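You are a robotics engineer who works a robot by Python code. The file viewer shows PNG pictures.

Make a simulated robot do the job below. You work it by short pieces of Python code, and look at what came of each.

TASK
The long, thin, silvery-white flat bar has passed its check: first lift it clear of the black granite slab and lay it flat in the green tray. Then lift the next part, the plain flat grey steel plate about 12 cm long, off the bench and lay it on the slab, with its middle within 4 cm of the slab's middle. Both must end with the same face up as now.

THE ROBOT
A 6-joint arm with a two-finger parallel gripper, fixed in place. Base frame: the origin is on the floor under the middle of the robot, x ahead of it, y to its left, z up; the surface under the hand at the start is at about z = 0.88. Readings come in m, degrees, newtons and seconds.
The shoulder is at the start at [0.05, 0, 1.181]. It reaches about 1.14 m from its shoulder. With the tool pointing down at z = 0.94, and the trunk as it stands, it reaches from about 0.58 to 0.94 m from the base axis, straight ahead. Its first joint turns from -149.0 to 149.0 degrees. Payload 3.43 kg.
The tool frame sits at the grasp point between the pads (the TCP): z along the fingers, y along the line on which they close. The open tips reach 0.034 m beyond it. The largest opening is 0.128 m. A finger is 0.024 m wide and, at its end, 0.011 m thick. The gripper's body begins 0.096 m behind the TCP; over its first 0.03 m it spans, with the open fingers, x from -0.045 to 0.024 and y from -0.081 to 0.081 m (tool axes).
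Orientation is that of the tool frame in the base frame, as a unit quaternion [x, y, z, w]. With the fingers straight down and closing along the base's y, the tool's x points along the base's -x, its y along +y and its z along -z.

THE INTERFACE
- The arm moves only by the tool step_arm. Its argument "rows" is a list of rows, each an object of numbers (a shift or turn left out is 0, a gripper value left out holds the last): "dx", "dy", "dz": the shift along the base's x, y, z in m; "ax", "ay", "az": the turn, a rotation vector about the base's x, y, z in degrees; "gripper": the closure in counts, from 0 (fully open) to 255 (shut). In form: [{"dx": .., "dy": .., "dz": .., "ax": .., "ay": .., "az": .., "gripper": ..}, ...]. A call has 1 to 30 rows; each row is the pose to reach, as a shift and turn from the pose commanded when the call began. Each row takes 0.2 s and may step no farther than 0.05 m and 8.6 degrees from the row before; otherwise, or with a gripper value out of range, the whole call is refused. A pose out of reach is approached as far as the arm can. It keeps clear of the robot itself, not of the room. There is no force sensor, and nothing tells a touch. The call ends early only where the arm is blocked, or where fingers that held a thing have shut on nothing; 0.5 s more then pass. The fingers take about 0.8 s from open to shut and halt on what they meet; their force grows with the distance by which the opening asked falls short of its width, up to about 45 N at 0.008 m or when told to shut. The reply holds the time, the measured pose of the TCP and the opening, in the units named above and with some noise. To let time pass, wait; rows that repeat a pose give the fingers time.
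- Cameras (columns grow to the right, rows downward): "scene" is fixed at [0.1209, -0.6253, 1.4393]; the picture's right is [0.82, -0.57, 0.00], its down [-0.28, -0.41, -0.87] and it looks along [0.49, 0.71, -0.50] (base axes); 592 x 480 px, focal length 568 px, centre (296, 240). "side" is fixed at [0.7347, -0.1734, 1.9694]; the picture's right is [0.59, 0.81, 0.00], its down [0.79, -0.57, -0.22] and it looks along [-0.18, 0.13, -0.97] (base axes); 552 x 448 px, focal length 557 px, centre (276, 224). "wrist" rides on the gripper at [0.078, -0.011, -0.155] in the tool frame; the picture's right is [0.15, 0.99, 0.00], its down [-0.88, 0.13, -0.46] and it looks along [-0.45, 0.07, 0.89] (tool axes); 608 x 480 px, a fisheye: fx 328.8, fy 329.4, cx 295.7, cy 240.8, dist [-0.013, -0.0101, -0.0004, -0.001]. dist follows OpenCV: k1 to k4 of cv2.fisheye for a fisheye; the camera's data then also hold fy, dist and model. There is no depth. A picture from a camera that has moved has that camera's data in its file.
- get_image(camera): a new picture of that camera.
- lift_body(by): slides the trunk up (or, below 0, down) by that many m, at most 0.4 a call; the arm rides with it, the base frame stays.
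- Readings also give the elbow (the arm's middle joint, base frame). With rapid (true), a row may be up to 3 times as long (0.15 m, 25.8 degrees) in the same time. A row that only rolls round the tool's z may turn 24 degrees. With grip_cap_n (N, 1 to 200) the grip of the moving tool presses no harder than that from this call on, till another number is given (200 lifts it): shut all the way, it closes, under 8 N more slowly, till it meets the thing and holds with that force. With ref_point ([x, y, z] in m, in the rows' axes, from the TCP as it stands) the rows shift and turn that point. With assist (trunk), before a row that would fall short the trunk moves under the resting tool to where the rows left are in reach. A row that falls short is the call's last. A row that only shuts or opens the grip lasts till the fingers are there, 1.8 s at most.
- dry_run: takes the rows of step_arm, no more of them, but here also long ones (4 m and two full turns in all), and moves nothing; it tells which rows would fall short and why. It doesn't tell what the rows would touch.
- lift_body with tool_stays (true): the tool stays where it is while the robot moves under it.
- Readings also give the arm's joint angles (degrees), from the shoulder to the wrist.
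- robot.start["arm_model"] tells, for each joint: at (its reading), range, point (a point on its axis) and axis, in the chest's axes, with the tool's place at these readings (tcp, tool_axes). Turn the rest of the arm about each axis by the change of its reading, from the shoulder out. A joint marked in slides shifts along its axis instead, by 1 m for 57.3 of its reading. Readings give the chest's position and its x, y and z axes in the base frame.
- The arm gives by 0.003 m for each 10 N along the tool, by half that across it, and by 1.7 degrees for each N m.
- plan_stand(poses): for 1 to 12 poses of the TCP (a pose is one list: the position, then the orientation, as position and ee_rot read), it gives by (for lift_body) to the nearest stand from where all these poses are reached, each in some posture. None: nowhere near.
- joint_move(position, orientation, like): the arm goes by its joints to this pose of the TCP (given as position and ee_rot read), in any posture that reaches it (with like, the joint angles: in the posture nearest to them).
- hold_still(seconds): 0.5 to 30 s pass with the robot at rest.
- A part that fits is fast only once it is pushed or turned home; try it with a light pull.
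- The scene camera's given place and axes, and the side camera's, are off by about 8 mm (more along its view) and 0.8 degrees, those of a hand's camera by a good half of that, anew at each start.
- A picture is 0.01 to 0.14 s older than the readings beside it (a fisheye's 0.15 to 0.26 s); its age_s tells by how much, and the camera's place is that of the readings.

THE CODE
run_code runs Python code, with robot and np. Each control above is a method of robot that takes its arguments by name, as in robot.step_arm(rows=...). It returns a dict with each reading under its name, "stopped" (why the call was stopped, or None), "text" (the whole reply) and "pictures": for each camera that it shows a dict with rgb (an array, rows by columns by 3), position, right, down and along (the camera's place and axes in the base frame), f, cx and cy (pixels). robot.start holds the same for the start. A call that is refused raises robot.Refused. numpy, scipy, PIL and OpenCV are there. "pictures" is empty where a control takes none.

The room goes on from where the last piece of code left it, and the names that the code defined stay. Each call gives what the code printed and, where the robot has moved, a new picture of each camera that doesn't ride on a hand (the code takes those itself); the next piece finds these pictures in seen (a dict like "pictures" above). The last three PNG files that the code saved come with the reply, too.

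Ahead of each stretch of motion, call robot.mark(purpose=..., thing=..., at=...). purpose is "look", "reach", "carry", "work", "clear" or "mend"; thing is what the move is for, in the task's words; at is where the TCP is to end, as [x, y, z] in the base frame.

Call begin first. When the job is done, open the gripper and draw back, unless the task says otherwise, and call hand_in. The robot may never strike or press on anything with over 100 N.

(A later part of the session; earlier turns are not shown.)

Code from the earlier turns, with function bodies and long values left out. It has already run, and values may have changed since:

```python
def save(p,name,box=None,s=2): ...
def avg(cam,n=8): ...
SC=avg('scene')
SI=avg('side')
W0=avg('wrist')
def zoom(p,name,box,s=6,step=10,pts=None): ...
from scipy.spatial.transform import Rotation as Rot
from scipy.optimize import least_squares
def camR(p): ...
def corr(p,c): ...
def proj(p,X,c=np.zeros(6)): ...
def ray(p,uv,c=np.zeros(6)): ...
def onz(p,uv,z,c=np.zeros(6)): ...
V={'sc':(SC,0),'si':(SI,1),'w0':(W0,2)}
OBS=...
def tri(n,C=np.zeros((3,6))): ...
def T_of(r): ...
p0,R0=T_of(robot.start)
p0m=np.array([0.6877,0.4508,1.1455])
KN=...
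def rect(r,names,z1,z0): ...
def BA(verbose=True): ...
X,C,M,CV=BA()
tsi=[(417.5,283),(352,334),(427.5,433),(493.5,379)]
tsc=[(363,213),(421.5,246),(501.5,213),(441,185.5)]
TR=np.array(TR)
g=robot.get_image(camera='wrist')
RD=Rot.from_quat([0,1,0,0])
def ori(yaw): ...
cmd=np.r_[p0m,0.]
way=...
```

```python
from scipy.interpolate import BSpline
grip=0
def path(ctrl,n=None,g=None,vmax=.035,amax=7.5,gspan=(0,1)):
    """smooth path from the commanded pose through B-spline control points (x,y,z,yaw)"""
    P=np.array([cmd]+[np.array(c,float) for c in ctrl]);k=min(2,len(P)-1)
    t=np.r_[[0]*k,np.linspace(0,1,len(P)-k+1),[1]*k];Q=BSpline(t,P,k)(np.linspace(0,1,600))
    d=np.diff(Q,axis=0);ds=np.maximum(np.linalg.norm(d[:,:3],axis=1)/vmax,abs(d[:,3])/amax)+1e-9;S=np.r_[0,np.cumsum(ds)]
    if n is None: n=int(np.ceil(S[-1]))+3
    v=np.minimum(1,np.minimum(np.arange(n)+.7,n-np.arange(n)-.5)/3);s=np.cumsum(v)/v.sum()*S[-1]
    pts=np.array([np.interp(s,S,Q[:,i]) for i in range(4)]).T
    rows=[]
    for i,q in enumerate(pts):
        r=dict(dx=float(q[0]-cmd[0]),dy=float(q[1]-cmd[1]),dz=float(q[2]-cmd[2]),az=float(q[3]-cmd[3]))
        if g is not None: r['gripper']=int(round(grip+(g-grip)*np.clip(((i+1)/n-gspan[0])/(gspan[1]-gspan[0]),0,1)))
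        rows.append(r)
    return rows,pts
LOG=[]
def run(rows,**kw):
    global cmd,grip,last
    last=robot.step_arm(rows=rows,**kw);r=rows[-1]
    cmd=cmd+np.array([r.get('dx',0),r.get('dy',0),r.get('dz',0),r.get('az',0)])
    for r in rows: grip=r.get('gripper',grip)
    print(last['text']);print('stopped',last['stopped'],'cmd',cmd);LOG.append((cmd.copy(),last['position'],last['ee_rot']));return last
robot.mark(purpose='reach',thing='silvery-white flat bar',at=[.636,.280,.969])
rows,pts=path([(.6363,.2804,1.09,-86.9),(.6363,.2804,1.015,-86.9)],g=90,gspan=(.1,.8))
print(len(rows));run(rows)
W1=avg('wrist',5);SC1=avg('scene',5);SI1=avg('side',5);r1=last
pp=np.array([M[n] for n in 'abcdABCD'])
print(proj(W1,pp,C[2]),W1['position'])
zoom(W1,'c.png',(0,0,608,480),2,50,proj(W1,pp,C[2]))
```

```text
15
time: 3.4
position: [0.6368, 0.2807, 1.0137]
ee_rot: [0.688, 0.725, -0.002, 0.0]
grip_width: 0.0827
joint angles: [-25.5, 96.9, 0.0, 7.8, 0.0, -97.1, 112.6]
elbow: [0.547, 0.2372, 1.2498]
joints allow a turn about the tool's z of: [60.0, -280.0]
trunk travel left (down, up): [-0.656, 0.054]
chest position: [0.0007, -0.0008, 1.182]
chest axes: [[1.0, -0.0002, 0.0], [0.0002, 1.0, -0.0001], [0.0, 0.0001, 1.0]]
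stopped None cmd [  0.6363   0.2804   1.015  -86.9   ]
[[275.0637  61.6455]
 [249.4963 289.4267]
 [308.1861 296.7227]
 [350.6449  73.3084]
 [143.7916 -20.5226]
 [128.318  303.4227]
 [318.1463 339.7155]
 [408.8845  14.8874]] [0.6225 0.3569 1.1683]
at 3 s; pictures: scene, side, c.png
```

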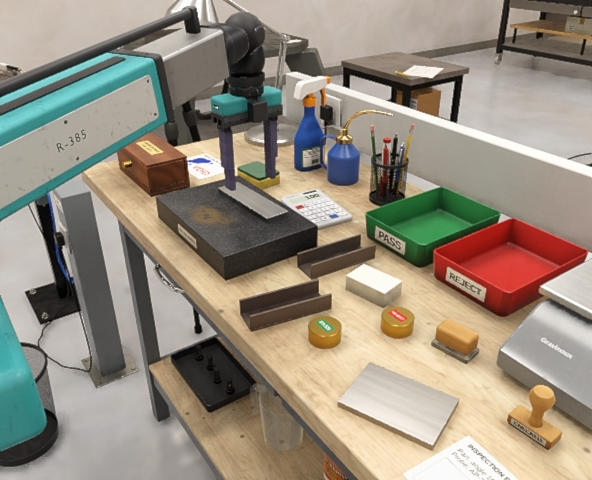

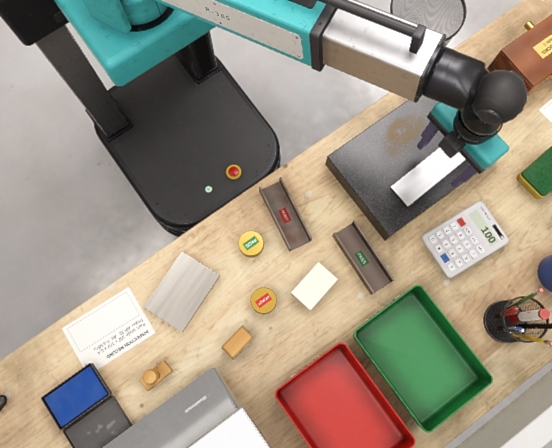

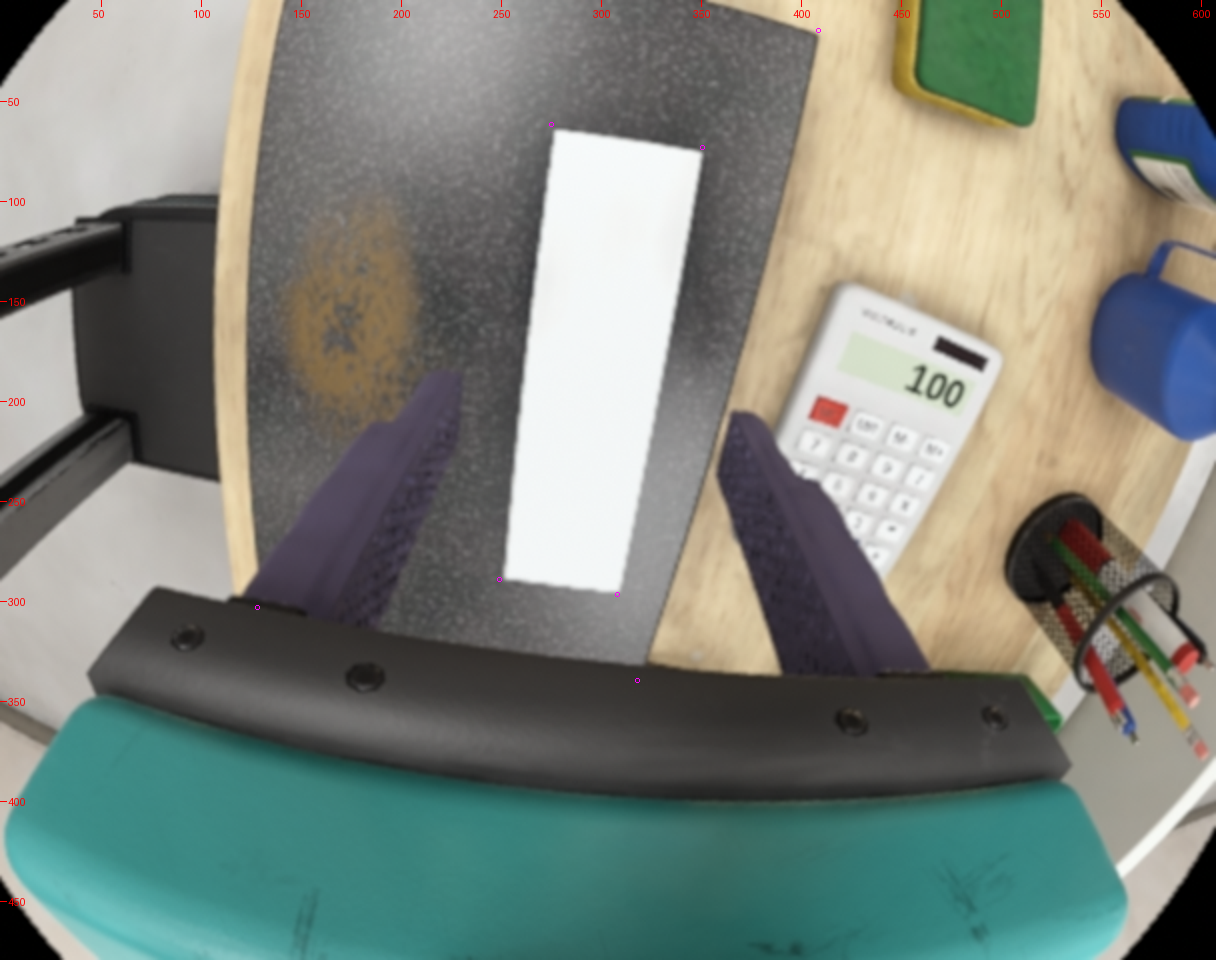

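```python
zoom(W1,'a.png',(260,0,430,100),7);zoom(W1,'b.png',(200,170,440,340),5);zoom(SC1,'c.png',(205,140,300,230),10)
```

```text
at 3 s; pictures: a.png, b.png, c.png
```

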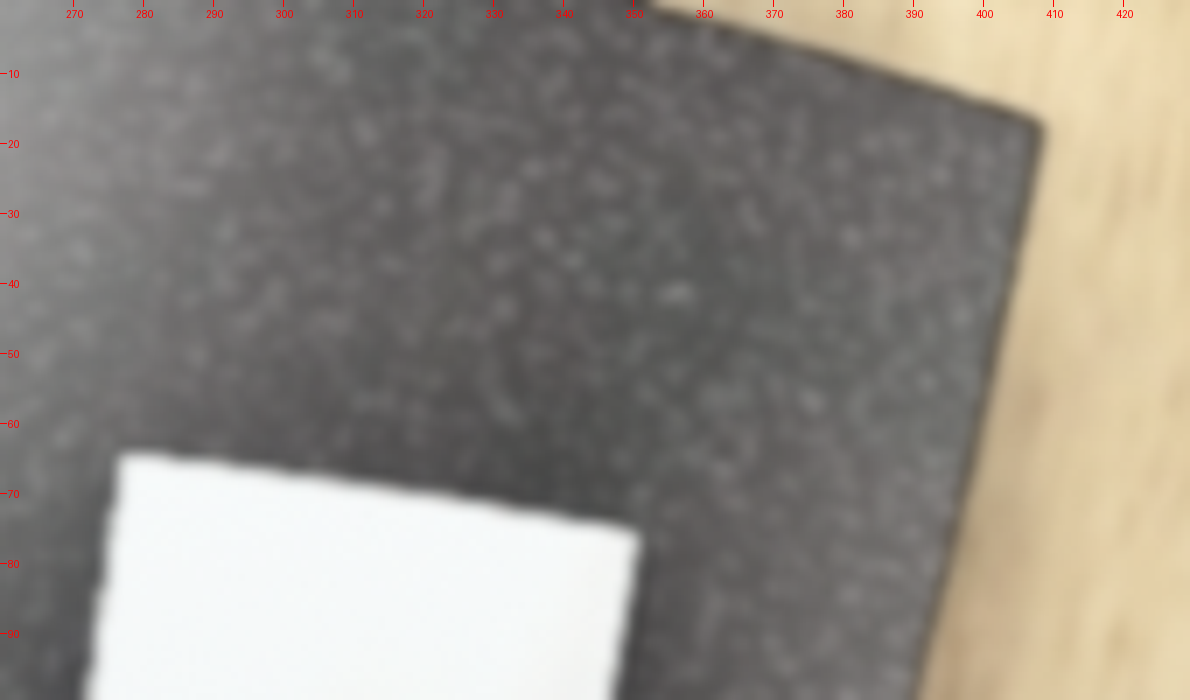

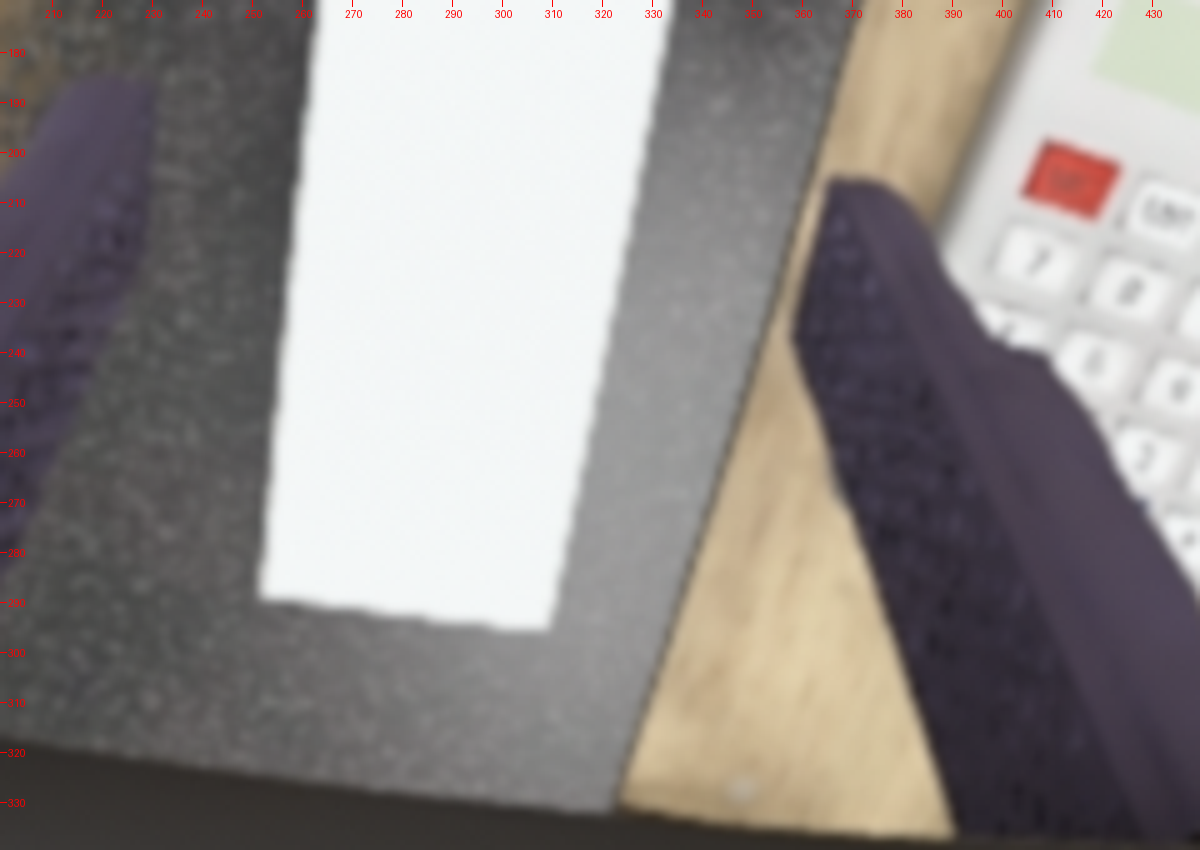

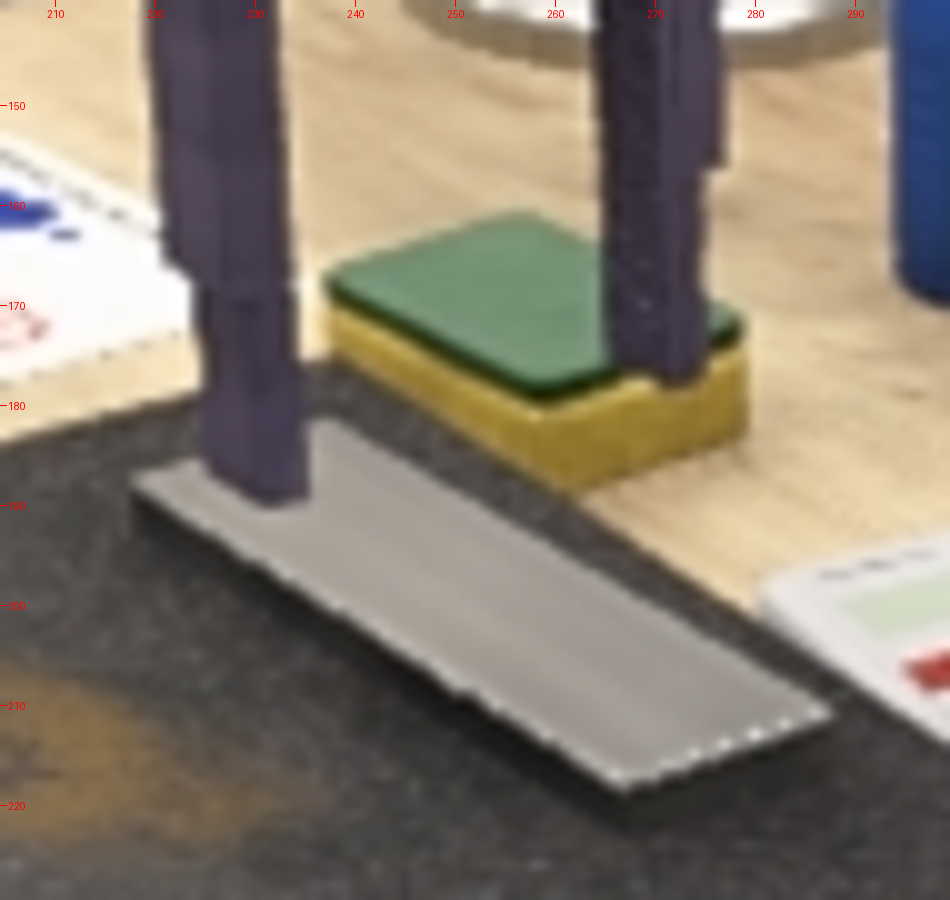

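```python
V['w1']=(W1,2)
OBS['w1']=dict(a=(276.4,64),d=(351,75.6),D=(409,16.8),b=(251.1,289.1),c=(309.3,296),red=(413.7,205.5),Tsp2=(347.9,327.5))
OBS['si']['Tsp2']=(445.5,282);OBS['w0']['Tsp2']=(88.5,181.7)
OBS['si'].pop('C')
p1=np.array([.6366,.2803,1.0143]);R1=ori(-86.9).as_matrix();h=.0414
KN+=[('w1',p1+R1@[.012,h,.034],(365,204.5),2.),('w1',p1+R1@[-.012,h,.034],(357.7,237),2.),('w1',p1+R1@[.012,-h,.034],(230.5,185.5),2.),
('sc',p1+R1@[-.012,-h,.034],(235.3,189.5),.7),('sc',p1+R1@[-.012,h,.034],(271.3,178.5),.7)]
X,C,M,CV=BA()
# bar thickness from the edge profile in the scene picture
from scipy.ndimage import map_coordinates
G=SC['f32'].mean(2)
def prof(p,c,a,b,zs,G):
    out=[]
    for z in zs:
        pts=np.array([a+(b-a)*t+[0,0,z] for t in np.linspace(.1,.9,60)]);uv=proj(p,pts,c)
        out.append(map_coordinates(G,[uv[:,1],uv[:,0]],order=1).mean())
    return np.array(out)
zs=np.arange(.004,-.022,-.001)
print(np.c_[zs*1000,prof(SC,C[0],M['a'],M['b'],zs,G),prof(SC,C[0],M['b'],M['c'],zs,G)].round(1))
```

```text
sc {'A': (-2.3, 1.0), 'B': (-0.4, 1.2), 'C': (-0.2, -0.9), 'D': (-1.4, -0.9), 'A_': (-2.0, -0.6), 'B_': (0.4, 0.3), 'a': (-0.4, 1.3), 'b': (3.0, -1.1), 'c': (2.2, -1.2), 'd': (-0.4, 1.0), 'b_': (3.0, 0.0), 'p1': (-0.3, -0.3), 'p2': (-0.7, -0.1), 'p3': (-0.2, -0.1), 'p4': (-0.1, 0.0), 'p1_': (-0.5, -0.1), 'p4_': (-0.5, 0.0), 'Tpaper': (-0.6, 0.1), 'Tspot': (0.4, -1.1), 'red': (0.4, 0.0), 'blue': (0.0, 1.4)}
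si {'A': (-0.7, 0.4), 'B': (1.0, 1.9), 'D': (1.8, -2.5), 'B_': (1.3, 2.4), 'C_': (3.3, 0.3), 'a': (0.0, 0.9), 'b': (4.8, 3.3), 'c': (6.4, 1.8), 'd': (1.3, -0.5), 'p1': (-0.2, 1.1), 'p2': (-0.6, 1.0), 'p3': (-0.0, 0.5), 'p4': (-0.1, 0.9), 'Tpaper': (-0.0, 0.9), 'Tspot': (-0.6, -0.4), 'red': (6.3, 0.4), 'blue': (3.9, 0.5), 'Tsp2': (-28.4, -11.9)}
w0 {'a': (0.3, 1.0), 'b': (1.6, 1.4), 'c': (1.6, 1.7), 'd': (0.7, 0.9), 'C': (-1.5, -4.9), 'D': (0.6, 1.3), 'red': (1.7, 2.2), 'blue': (-1.7, -2.1), 'Tsp2': (-6.6, -2.6)}
w1 {'a': (-0.6, -0.5), 'd': (-0.7, 1.1), 'D': (0.5, 2.7), 'b': (-5.7, -0.3), 'c': (-4.9, 0.6), 'red': (-4.9, 1.7), 'Tsp2': (21.6, -6.1)}
kn w0 [-0.1  0.6]
kn w0 [-0.7  2.5]
kn w0 [ 4.2 -1.2]
kn w0 [3.  0.2]
kn sc [-1.5 -0.6]
kn sc [-1. -1.]
kn si [ 2.4 -5.3]
kn w1 [-4.6  1.9]
kn w1 [-6.9  3.1]
kn w1 [-1.9 -2.1]
kn sc [2.2 0.8]
kn sc [0.9 0.3]
cost 3954.704756968979 z [0.8893 0.0443 0.0109 0.0091] [0.0012 0.0007 0.0006 0.0007] slab top 0.9336546653607526 0.0009972504105132645
slab [ 0.5868  0.2826 -0.0114  0.2994  0.1971] [0.0006 0.0007 0.003  0.0011 0.0009]
bar [0.6363 0.2816 0.0773 0.1777 0.0503] [0.0005 0.0006 0.0031 0.0007 0.0003]
plate [ 0.5174 -0.2495  0.3535  0.1273  0.0874] [0.0018 0.0022 0.0044 0.0007 0.0007]
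[[-0.0184 -0.0004  0.0145  0.0003  0.0104  0.0268]
 [-0.0097  0.0235  0.0027  0.0323  0.0053  0.0312]
 [-0.0047  0.0034 -0.0018  0.0113  0.0268 -0.0176]]
[[  4.  161.3 162.4]
 [  3.  160.2 170.4]
 [  2.  155.5 169. ]
 [  1.  146.3 149. ]
 [  0.  132.6 115.2]
 [ -1.  114.9  81.5]
 [ -2.   94.8  57.1]
 [ -3.   75.   45.6]
 [ -4.   58.2  43.7]
 [ -5.   46.3  45.2]
 [ -6.   39.4  46.4]
 [ -7.   36.8  46.9]
 [ -8.   37.   47. ]
 [ -9.   38.5  47.2]
 [-10.   40.6  47.7]
 [-11.   42.9  48.8]
 [-12.   45.4  50.8]
 [-13.   48.3  53.1]
 [-14.   51.2  55.5]
 [-15.   53.8  57.5]
 [-16.   55.6  58.4]
 [-17.   56.7  58.3]
 [-18.   57.7  58.6]
 [-19.   58.6  59.7]
 [-20.   59.6  61. ]
 [-21.   60.5  62.1]]
at 3 s; pictures: none, as the robot has not moved
```

```python
OBS['si'].pop('Tsp2');OBS['w0']['Tsp2']=(71.7,158.2)
X,C,M,CV=BA()
# plane sweep on the slab's speckle between the two wrist pictures
from scipy.ndimage import gaussian_filter
def ortho(p,c,xr,yr,z,d=.0005,color=False):
    xs=np.arange(*xr,d);ys=np.arange(*yr,d);XX,YY=np.meshgrid(xs,ys,indexing='ij')
    uv=proj(p,np.c_[XX.ravel(),YY.ravel(),np.full(XX.size,z)],c)
    if color: return np.dstack([map_coordinates(p['f32'][...,k],[uv[:,1],uv[:,0]],order=1).reshape(XX.shape) for k in range(3)])
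    return map_coordinates(p['f32'].mean(2),[uv[:,1],uv[:,0]],order=3).reshape(XX.shape)
for xr,yr in [((.55,.595),(.22,.40)),((.6,.68),(.385,.42)),((.668,.685),(.27,.4))]:
    o=[]
    zs=np.arange(.924,.944,.001)
    for z in zs:
        a=ortho(W0,CV['w0'],xr,yr,z);b=ortho(W1,CV['w1'],xr,yr,z)
        a=gaussian_filter(a,1)-gaussian_filter(a,5);b=gaussian_filter(b,1.5)-gaussian_filter(b,5);o.append(np.corrcoef(a.ravel(),b.ravel())[0,1])
    print(zs[np.argmax(o)],np.round(o,2))
```

```text
sc {'A': (-0.3, -0.3), 'B': (-0.4, -0.0), 'C': (-0.4, -0.3), 'D': (0.5, -0.8), 'A_': (-0.0, -0.1), 'B_': (0.2, 1.0), 'a': (-0.1, 0.1), 'b': (0.1, -0.5), 'c': (-0.1, 0.1), 'd': (0.3, 0.5), 'b_': (0.1, 1.2), 'p1': (0.3, -0.2), 'p2': (-0.2, -0.1), 'p3': (-0.1, 0.1), 'p4': (0.4, 0.3), 'p1_': (-0.0, -0.4), 'p4_': (-0.1, -0.1), 'Tpaper': (-0.1, 0.1), 'Tspot': (0.2, -0.6), 'red': (-0.2, 0.3), 'blue': (-0.4, 0.3)}
si {'A': (-0.1, 0.1), 'B': (0.2, 0.2), 'D': (0.1, -0.3), 'B_': (0.2, 0.6), 'C_': (-0.2, -0.1), 'a': (-0.1, 0.3), 'b': (0.1, 0.3), 'c': (0.4, -0.3), 'd': (-0.1, 0.0), 'p1': (-0.4, -0.3), 'p2': (-0.2, 0.3), 'p3': (0.4, -0.1), 'p4': (-0.2, -0.2), 'Tpaper': (0.0, 0.2), 'Tspot': (-0.3, -0.2), 'red': (0.3, -0.2), 'blue': (-0.1, -0.1)}
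w0 {'a': (-0.2, -0.1), 'b': (0.1, -0.1), 'c': (0.2, -0.1), 'd': (0.0, -0.1), 'C': (0.2, -0.0), 'D': (-0.3, 0.0), 'red': (0.3, 0.1), 'blue': (-0.1, 0.4), 'Tsp2': (-0.2, 0.1)}
w1 {'a': (-0.0, -0.1), 'd': (0.2, -0.2), 'D': (-0.0, -0.1), 'b': (-0.0, 0.0), 'c': (-0.0, 0.2), 'red': (-0.1, 0.3), 'Tsp2': (-0.0, -0.1)}
kn w0 [-0.1 -1. ]
kn w0 [-0.5  1.2]
kn w0 [ 2.2 -0.6]
kn w0 [1.7 0.6]
kn sc [ 0.9 -1. ]
kn sc [ 0.  -0.8]
kn si [ 0.6 -1.7]
kn w1 [-1.4 -0.9]
kn w1 [-2.4  0.4]
kn w1 [ 0.9 -0. ]
kn sc [ 0.8 -0.1]
kn sc [-0.3  0.2]
cost 26.467428744441026 z [0.8826 0.049  0.0123 0.0086] [0.0012 0.0008 0.0006 0.0007] slab top 0.9315691954500406 0.001004233829563385
slab [0.5911 0.2799 0.0022 0.2981 0.1981] [0.0006 0.0007 0.003  0.0011 0.0009]
bar [0.6362 0.2798 0.0557 0.1801 0.0503] [0.0005 0.0006 0.0031 0.0007 0.0003]
plate [ 0.5369 -0.2549  0.3815  0.1298  0.0901] [0.0018 0.0022 0.0044 0.0007 0.0008]
[[ 0.0013  0.001   0.0045  0.0011 -0.0021  0.0041]
 [ 0.0007 -0.0019 -0.0083 -0.0044  0.0018 -0.001 ]
 [-0.      0.0001 -0.002  -0.0057 -0.0002  0.0011]]
0.931 [0.37 0.45 0.53 0.6  0.66 0.71 0.75 0.77 0.77 0.75 0.71 0.66 0.6  0.53 0.46 0.39 0.32 0.25 0.2  0.15]
0.931 [ 0.11  0.22  0.32  0.39  0.45  0.49  0.52  0.52  0.5   0.46  0.41  0.34  0.27  0.2   0.12  0.06  0.   -0.03 -0.06 -0.08]
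0.933 [0.24 0.32 0.41 0.5  0.59 0.67 0.74 0.78 0.81 0.83 0.82 0.79 0.74 0.68 0.6  0.52 0.44 0.36 0.28 0.21]
at 3 s; pictures: none, as the robot has not moved
```

```python
rows,pts=path([(.6362,.2799,.9692,-86.85)],n=5)
run(rows+[dict(rows[-1],gripper=255)]);rg=last
W2=avg('wrist',4);SC2=avg('scene',4)
zoom(W2,'a.png',(150,0,450,350),3,50,proj(W2,pp,C[2]));zoom(SC2,'b.png',(205,150,300,235),10)
```

```text
time: 6.4
position: [0.6349, 0.2796, 0.9688]
ee_rot: [0.688, 0.725, 0.0, 0.002]
grip_width: 0.0493
joint angles: [-25.6, 93.0, 0.0, 7.4, -0.1, -93.0, 112.6]
elbow: [0.546, 0.2383, 1.2099]
joints allow a turn about the tool's z of: [60.0, -280.0]
trunk travel left (down, up): [-0.656, 0.054]
chest position: [0.0006, -0.0009, 1.182]
chest axes: [[1.0, -0.0002, 0.0001], [0.0002, 1.0, 0.0], [-0.0001, 0.0, 1.0]]
stopped None cmd [  0.6362   0.2799   0.9692 -86.85  ]
at 6 s; pictures: scene, side, a.png, b.png
```

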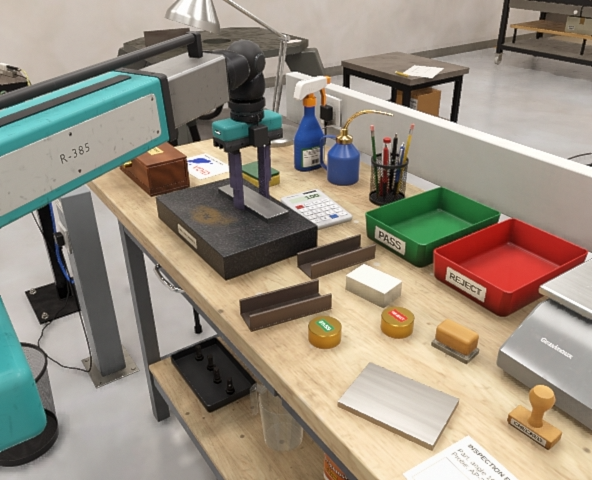

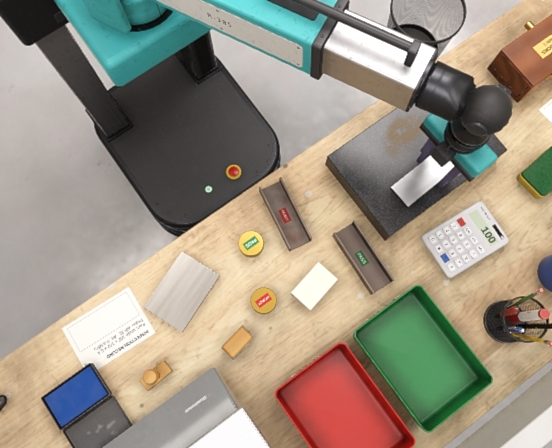

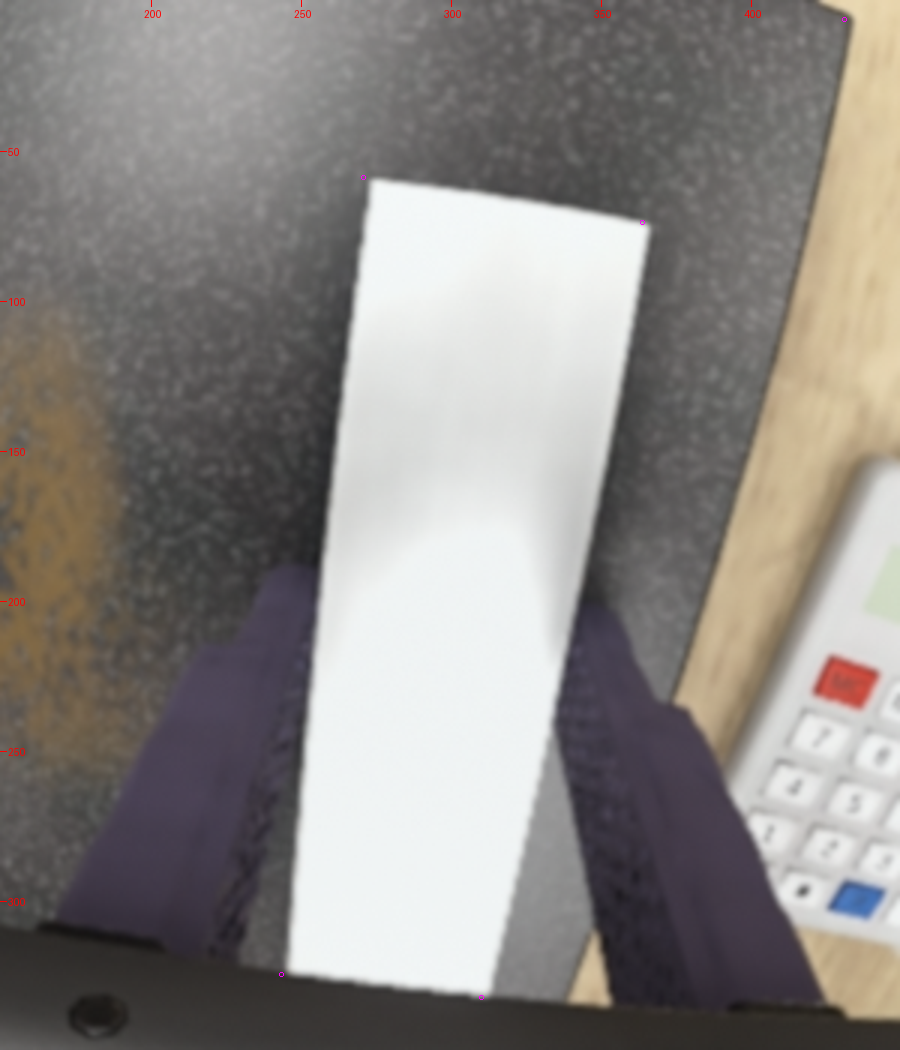

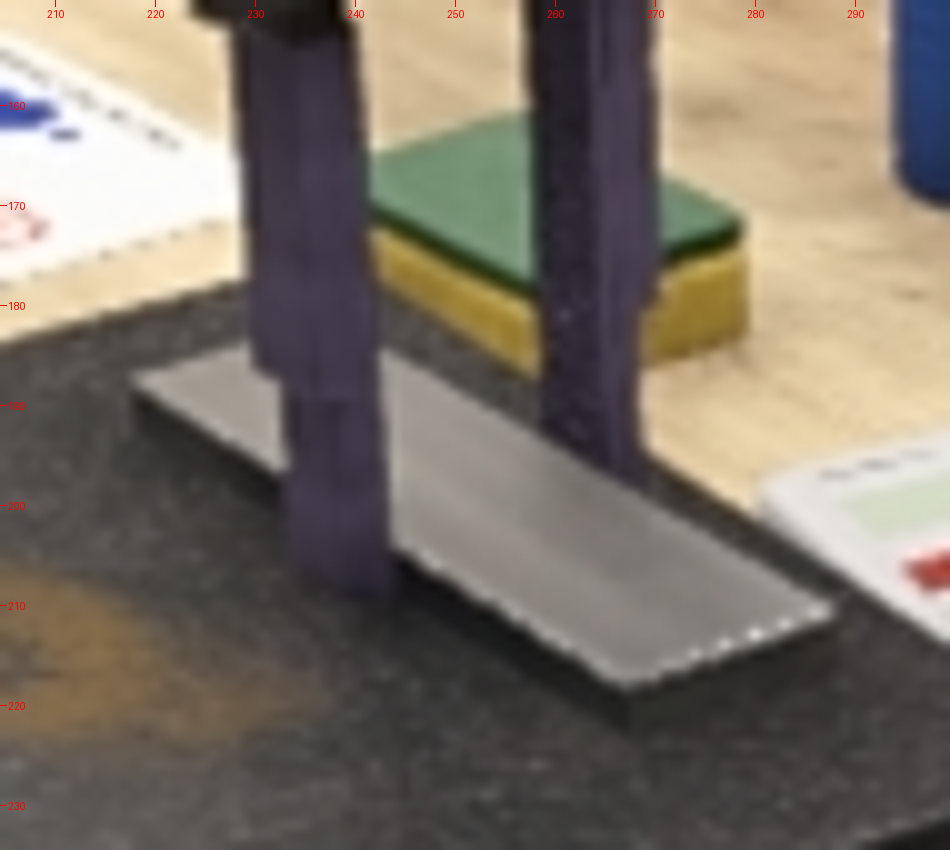

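```python
def tri2(sc,si):
    OBS['si']['t']=si;OBS['sc']['t']=sc;q=tri('t',C);del OBS['si']['t'],OBS['sc']['t'];return q
pens=np.array([tri2((412,125),(551,344)),tri2((387,140),(543,314)),tri2((372,126),(541,290)),onz(SI,(505,321),.886,C[1])]);print(pens)
TR=np.array([tri2(b,a) for a,b in zip(tsi,tsc)]);print(TR,TR.mean(0))
rows,pts=path([(.6362,.2799,1.0,-86.85),(.6362,.2799,1.03,-86.85),(.72,.07,1.035,-35),(.901,.039,1.025,0),(.901,.039,.992,0)],vmax=.03,amax=6.5)
for q in pts:
    Rz=Rot.from_euler('z',q[3],degrees=True).as_matrix();l=(pens-q[:3])@Rz
    print(q,np.linalg.norm(np.maximum(abs(l[:,:2])-[.09,.025],0),axis=1).min().round(3),np.linalg.norm(np.maximum(abs(l[:,:2])-[.05,.1],0),axis=1).min().round(3))
print(len(rows),robot.dry_run(rows=rows)['text'])
```

```text
[[0.9906 0.1979 1.0512]
 [0.9556 0.2347 1.0146]
 [0.9159 0.2425 1.0516]
 [0.9522 0.22   0.886 ]]
[[ 0.7925  0.1165  0.9337]
 [ 0.7945 -0.0399  0.9329]
 [ 1.0106 -0.0384  0.9344]
 [ 1.0085  0.1164  0.9366]] [0.9015 0.0386 0.9344]
[  0.6362   0.2799   0.9761 -86.85  ] 0.252 0.177
[  0.6362   0.2799   0.9928 -86.85  ] 0.252 0.177
[  0.6369   0.2781   1.0187 -86.4028] 0.251 0.176
[  0.6471   0.2527   1.027  -80.1359] 0.238 0.163
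[  0.6574   0.2269   1.03   -73.7464] 0.228 0.153
[  0.6677   0.201    1.0316 -67.3568] 0.22 0.145
[  0.678    0.1751   1.0325 -60.9673] 0.216 0.141
[  0.6893   0.1501   1.033  -54.5777] 0.213 0.138
[  0.7028   0.127    1.0333 -48.1881] 0.211 0.136
[  0.7187   0.1061   1.0333 -41.7986] 0.208 0.133
[  0.7374   0.0878   1.033  -35.409 ] 0.205 0.13
[  0.7596   0.0724   1.0324 -29.0195] 0.198 0.125
[  0.7858   0.0607   1.0313 -22.6458] 0.186 0.118
[  0.8144   0.0538   1.0298 -16.7549] 0.168 0.105
[  0.8433   0.0489   1.0269 -11.1633] 0.152 0.092
[ 0.8716  0.044   1.0205 -5.6808] 0.14 0.084
[ 0.8929  0.0404  1.0092 -1.5591] 0.135 0.074
[ 0.9005  0.0391  0.9969 -0.1022] 0.134 0.071
[0.901 0.039 0.992 0.   ] 0.134 0.071
19 every row is in reach
at 6 s; pictures: scene, side
```

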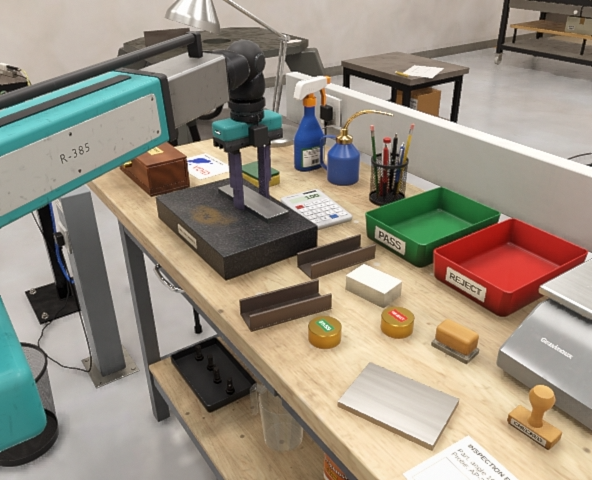

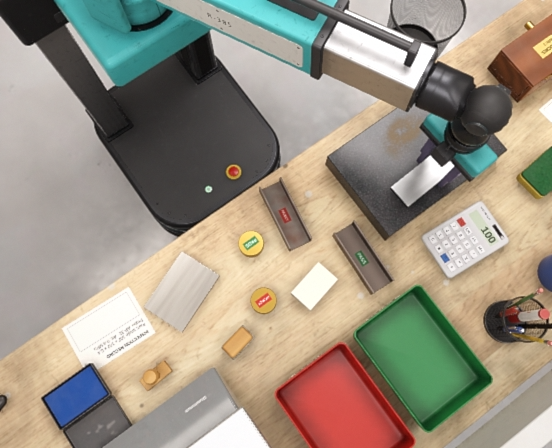

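```python
robot.mark(purpose='carry',thing='silvery-white flat bar, to the green tray',at=[.901,.039,.923])
rows,pts=path([(.6362,.2799,1.0,-86.85),(.6362,.2799,1.04,-86.85),(.66,.21,1.05,-70),(.75,.075,1.05,-30),(.9015,.039,1.04,0),(.9015,.039,.995,0)],vmax=.03,amax=6.5)
print(len(rows));run(rows);r3=last
W3=avg('wrist',5);SC3=avg('scene',5);SI3=avg('side',5)
zoom(W3,'a.png',(100,0,520,360),3,50,proj(W3,TR,C[2]));zoom(SC3,'b.png',(355,145,510,275),7);zoom(SI3,'c.png',(345,275,505,440),6)
```

```text
20
time: 10.9
position: [0.9011, 0.0392, 0.9938]
ee_rot: [-0.001, 1.0, -0.001, -0.002]
grip_width: 0.0493
joint angles: [-2.7, 94.0, 0.0, 19.2, -0.1, -94.2, 2.7]
elbow: [0.8022, 0.034, 1.2318]
joints allow a turn about the tool's z of: [170.0, -170.0]
trunk travel left (down, up): [-0.656, 0.054]
chest position: [0.0009, -0.0009, 1.182]
chest axes: [[1.0, -0.0001, -0.0002], [0.0001, 1.0, 0.0], [0.0002, 0.0, 1.0]]
stopped None cmd [0.9015 0.039  0.995  0.    ]
at 11 s; pictures: scene, side, a.png, b.png, c.png
```

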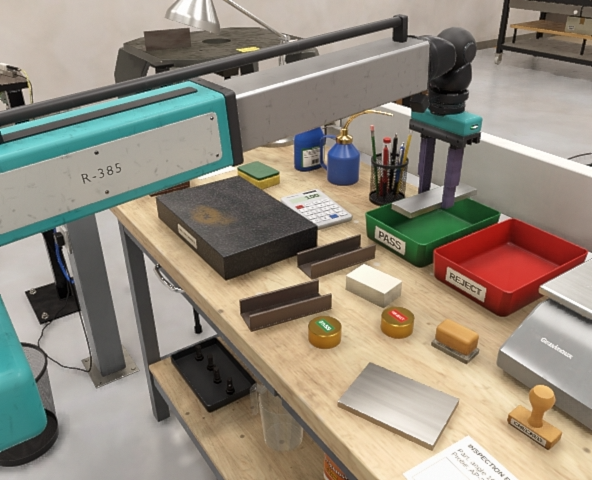

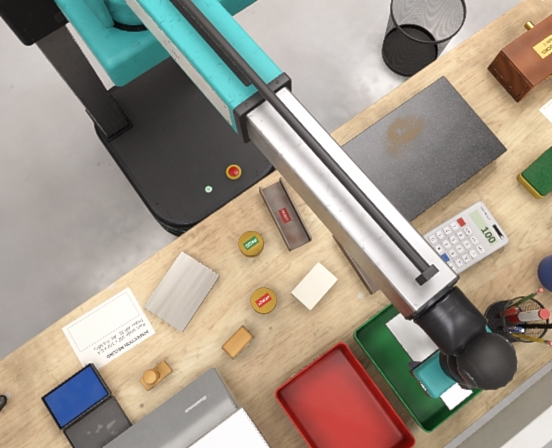

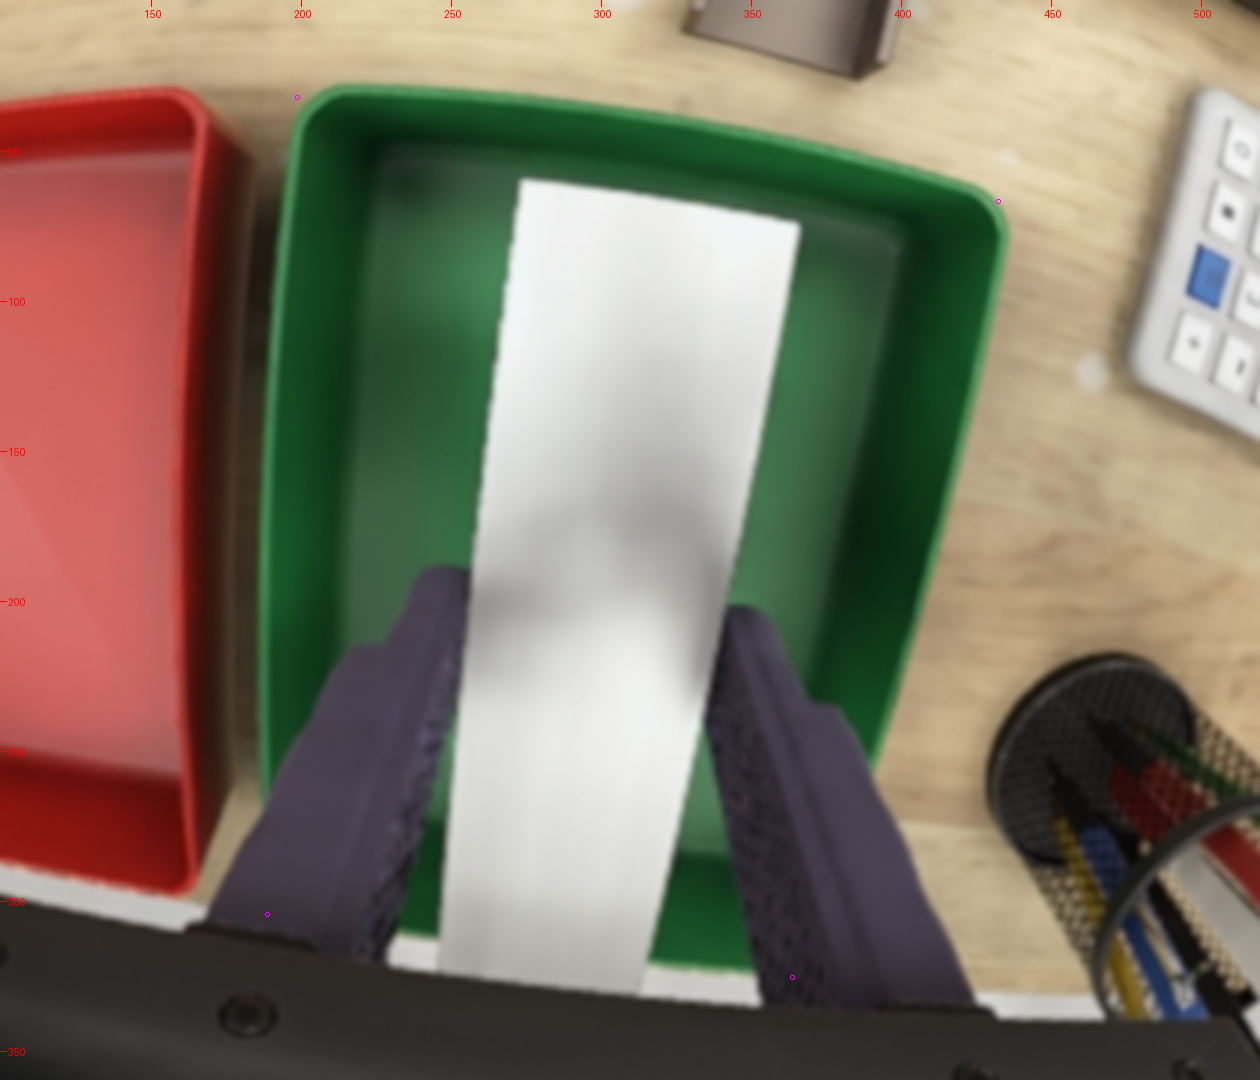

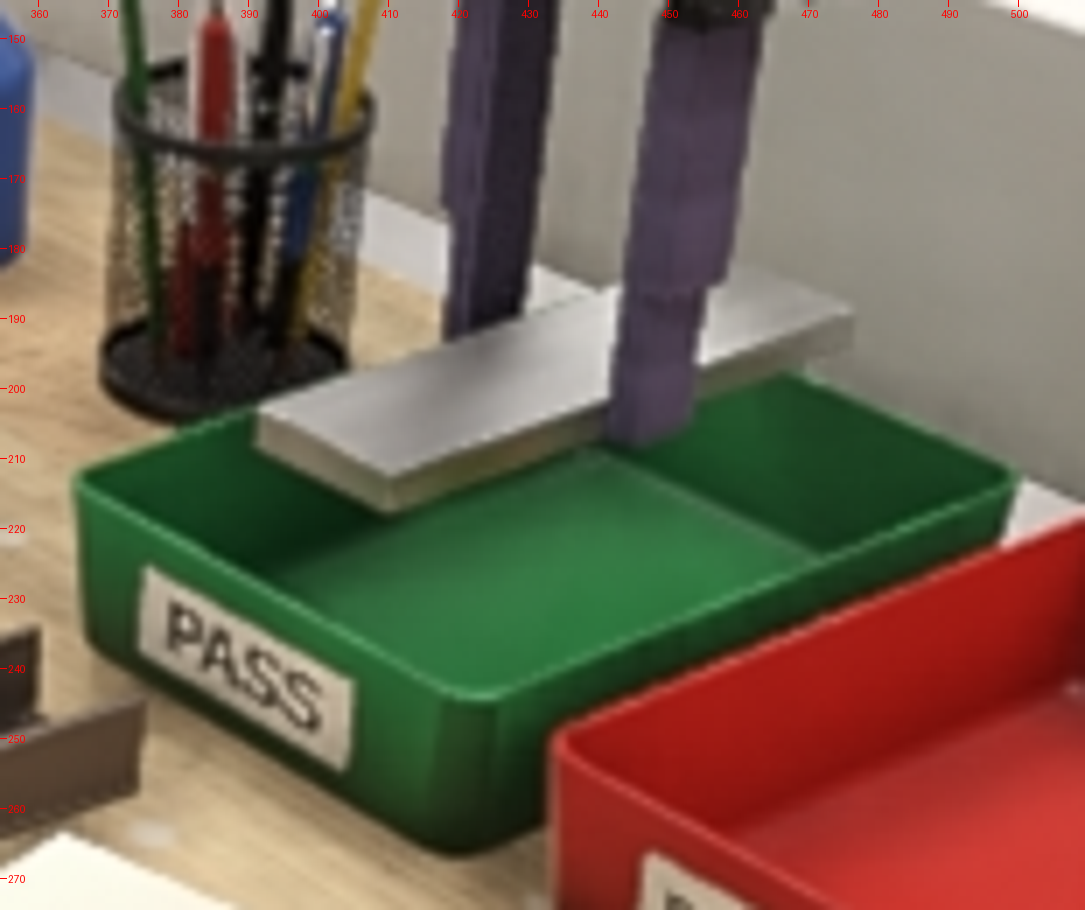

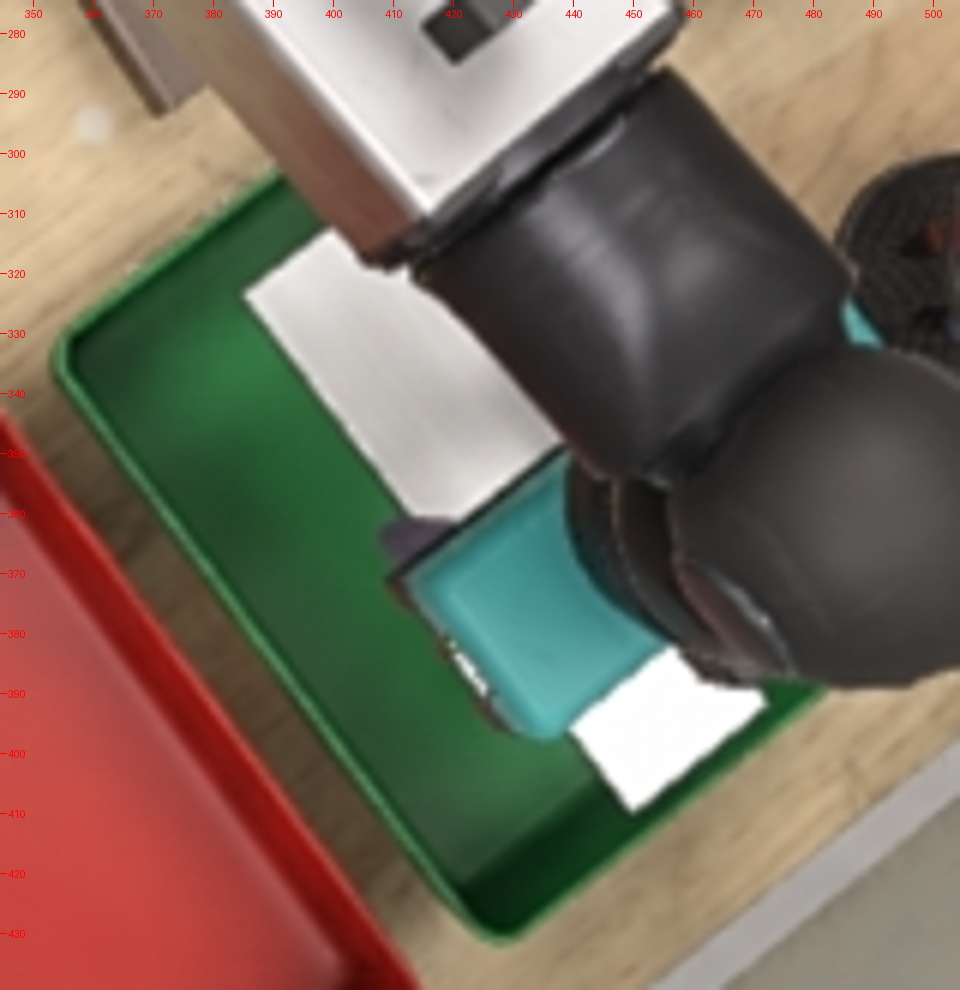

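```python
V['w3']=(W3,2)
f3=lambda X,Y:(100+X/3-.5,Y/3-.5)
OBS['w3']=dict(blue=f3(1208,276),Tsp3=f3(1093,372),Tsp4=f3(1007,158))
OBS['si']['Tsp3']=(445.5,282.1);OBS['w0']['Tsp4']=(88.5,181.7)
p3=np.array([.9014,.039,.994])
KN+=[('sc',p3+np.array([-.09,-.025,-.0247]),(410,212.6),.8),('sc',p3+np.array([.09,-.025,-.0247]),(476.5,188.7),.8),('si',p3+np.array([-.09,-.025,-.0247]),(385,323.5),.8),('si',p3+np.array([.09,-.025,-.0247]),(450,410),.8)]
X,C,M,CV=BA()
print('bar',tri2((410,212.6),(385,323.5)),tri2((476.5,188.7),(450,410)))
TR=np.array([tri2(b,a) for a,b in zip(tsi,tsc)]);print(TR,TR.mean(0))
print('rim',[onz(W3,f3(*u),.9345,CV['w3']) for u in [(450,86),(860,155),(410,935),(700,970),(260,500),(950,500)]])
for z in (.884,.887):
    print('floor',z,[onz(W3,f3(*u),z,CV['w3']) for u in [(385,143),(905,228),(700,855),(435,820)]])
    print([onz(SI,u,z,C[1]) for u in [(411,292),(477,377.5),(420,421.5)]],onz(SC,(439,208.5),z,C[0]))
print(tri2((439,208.5),(477,377.5)))
```

```text
sc {'A': (-0.2, -0.3), 'B': (-0.4, -0.2), 'C': (-0.4, -0.5), 'D': (0.5, -0.7), 'A_': (0.1, 0.4), 'B_': (0.2, 1.4), 'a': (-0.1, 0.1), 'b': (0.1, -0.6), 'c': (-0.0, -0.0), 'd': (0.3, 0.4), 'b_': (0.1, 1.2), 'p1': (0.3, -0.2), 'p2': (-0.2, 0.0), 'p3': (-0.1, 0.1), 'p4': (0.4, 0.2), 'p1_': (-0.0, -0.4), 'p4_': (-0.1, -0.2), 'Tpaper': (-0.1, 0.0), 'Tspot': (0.1, -0.5), 'red': (-0.1, 0.2), 'blue': (-0.6, -0.3)}
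si {'A': (0.1, 0.1), 'B': (0.1, 0.1), 'D': (0.2, -0.2), 'B_': (0.1, 0.7), 'C_': (-0.4, 0.1), 'a': (-0.0, 0.3), 'b': (0.0, 0.4), 'c': (0.3, -0.2), 'd': (-0.0, 0.1), 'p1': (-0.4, -0.3), 'p2': (-0.2, 0.4), 'p3': (0.3, -0.0), 'p4': (-0.3, -0.2), 'Tpaper': (-0.0, 0.2), 'Tspot': (-0.3, -0.1), 'red': (0.2, -0.1), 'blue': (0.0, -0.4), 'Tsp3': (0.3, -0.2)}
w0 {'a': (-0.3, -0.0), 'b': (0.2, -0.1), 'c': (0.3, -0.1), 'd': (-0.0, -0.1), 'C': (0.6, -0.1), 'D': (-0.3, -0.0), 'red': (0.4, -0.0), 'blue': (-0.1, 0.2), 'Tsp2': (-0.1, 0.0), 'Tsp4': (-0.8, 0.5)}
w1 {'a': (-0.0, -0.1), 'd': (0.2, -0.2), 'D': (0.0, -0.1), 'b': (-0.0, 0.0), 'c': (-0.1, 0.2), 'red': (-0.0, 0.4), 'Tsp2': (-0.0, -0.0)}
w3 {'blue': (-0.4, 0.1), 'Tsp3': (-0.2, -0.1), 'Tsp4': (0.4, -0.2)}
kn w0 [ 0.3 -0.8]
kn w0 [-0.1  1.4]
kn w0 [ 2.  -0.2]
kn w0 [1.7 1.1]
kn sc [ 0.7 -1.3]
kn sc [-0.  -1.2]
kn si [ 1.1 -1.8]
kn w1 [-1.1 -0.8]
kn w1 [-2.   0.6]
kn w1 [1.  0.2]
kn sc [ 0.8 -0.2]
kn sc [-0.2  0.1]
kn sc [0.2 0.8]
kn sc [0.1 0.6]
kn si [-0.2 -0.2]
kn si [-0.3 -0.8]
cost 35.81860317405577 z [0.8816 0.05   0.0124 0.0086] [0.0009 0.0007 0.0006 0.0007] slab top 0.9315475329206871 0.0008274346654843632
slab [ 0.5911  0.2802 -0.0001  0.2973  0.1974] [0.0005 0.0006 0.0022 0.0007 0.0007]
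bar [0.6359 0.2798 0.0534 0.1798 0.0502] [0.0004 0.0005 0.0024 0.0005 0.0003]
plate [ 0.5362 -0.2527  0.3794  0.1295  0.0899] [0.0012 0.0011 0.0039 0.0006 0.0007]
[[-0.0006  0.0025  0.0081  0.0024 -0.001   0.0057]
 [ 0.0004 -0.0024 -0.0038 -0.0039  0.0029  0.0001]
 [ 0.0003 -0.0003 -0.0015 -0.0065 -0.003   0.0023]]
bar [0.8115 0.0142 0.9707] [0.992  0.0139 0.9704]
[[ 0.7915  0.117   0.9333]
 [ 0.7933 -0.0388  0.9322]
 [ 1.0088 -0.0377  0.9337]
 [ 1.0068  0.1166  0.9362]] [0.9001 0.0393 0.9339]
rim [array([ 0.7903, -0.0062,  0.9345]), array([0.7911, 0.082 , 0.9345]), array([1.0094, 0.0033, 0.9345]), array([1.0099, 0.0877, 0.9345]), array([ 0.8881, -0.0399,  0.9345]), array([0.8644, 0.1193, 0.9345])]
floor 0.884 [array([ 0.7996, -0.0294,  0.884 ]), array([0.8005, 0.1103, 0.884 ]), array([1.0035, 0.091 , 0.884 ]), array([1.0026, 0.0034, 0.884 ])]
[array([0.8009, 0.1089, 0.884 ]), array([0.9997, 0.1083, 0.884 ]), array([ 0.9976, -0.0291,  0.884 ])] [1.0053 0.1115 0.884 ]
floor 0.887 [array([ 0.7999, -0.0288,  0.887 ]), array([0.8008, 0.1094, 0.887 ]), array([1.0015, 0.0903, 0.887 ]), array([1.0006, 0.0037, 0.887 ])]
[array([0.8007, 0.1081, 0.887 ]), array([0.999 , 0.1075, 0.887 ]), array([ 0.9969, -0.0294,  0.887 ])] [1.0005 0.1075 0.887 ]
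[0.9991 0.1069 0.8877]
at 11 s; pictures: none, as the robot has not moved
```

```python
rows,pts=path([(.9003,.0395,.96,0),(.9003,.0395,.9222,0)],n=8)
run(rows);r4=last
W4=avg('wrist',4);SC4=avg('scene',4);SI4=avg('side',4)
zoom(W4,'a.png',(100,0,520,360),3,50);zoom(SC4,'b.png',(355,145,510,275),7);zoom(SI4,'c.png',(345,275,505,440),6)
```

```text
time: 12.7
position: [0.8998, 0.038, 0.9209]
ee_rot: [-0.001, 1.0, -0.001, -0.002]
grip_width: 0.0493
joint angles: [-2.7, 89.1, 0.0, 19.0, -0.1, -89.3, 2.7]
elbow: [0.8011, 0.0366, 1.1693]
joints allow a turn about the tool's z of: [170.0, -170.0]
trunk travel left (down, up): [-0.656, 0.054]
chest position: [0.0009, -0.0008, 1.182]
chest axes: [[1.0, -0.0001, -0.0002], [0.0001, 1.0, 0.0], [0.0002, 0.0, 1.0]]
stopped None cmd [0.9003 0.0395 0.9222 0.    ]
at 13 s; pictures: scene, side, a.png, b.png, c.png
```

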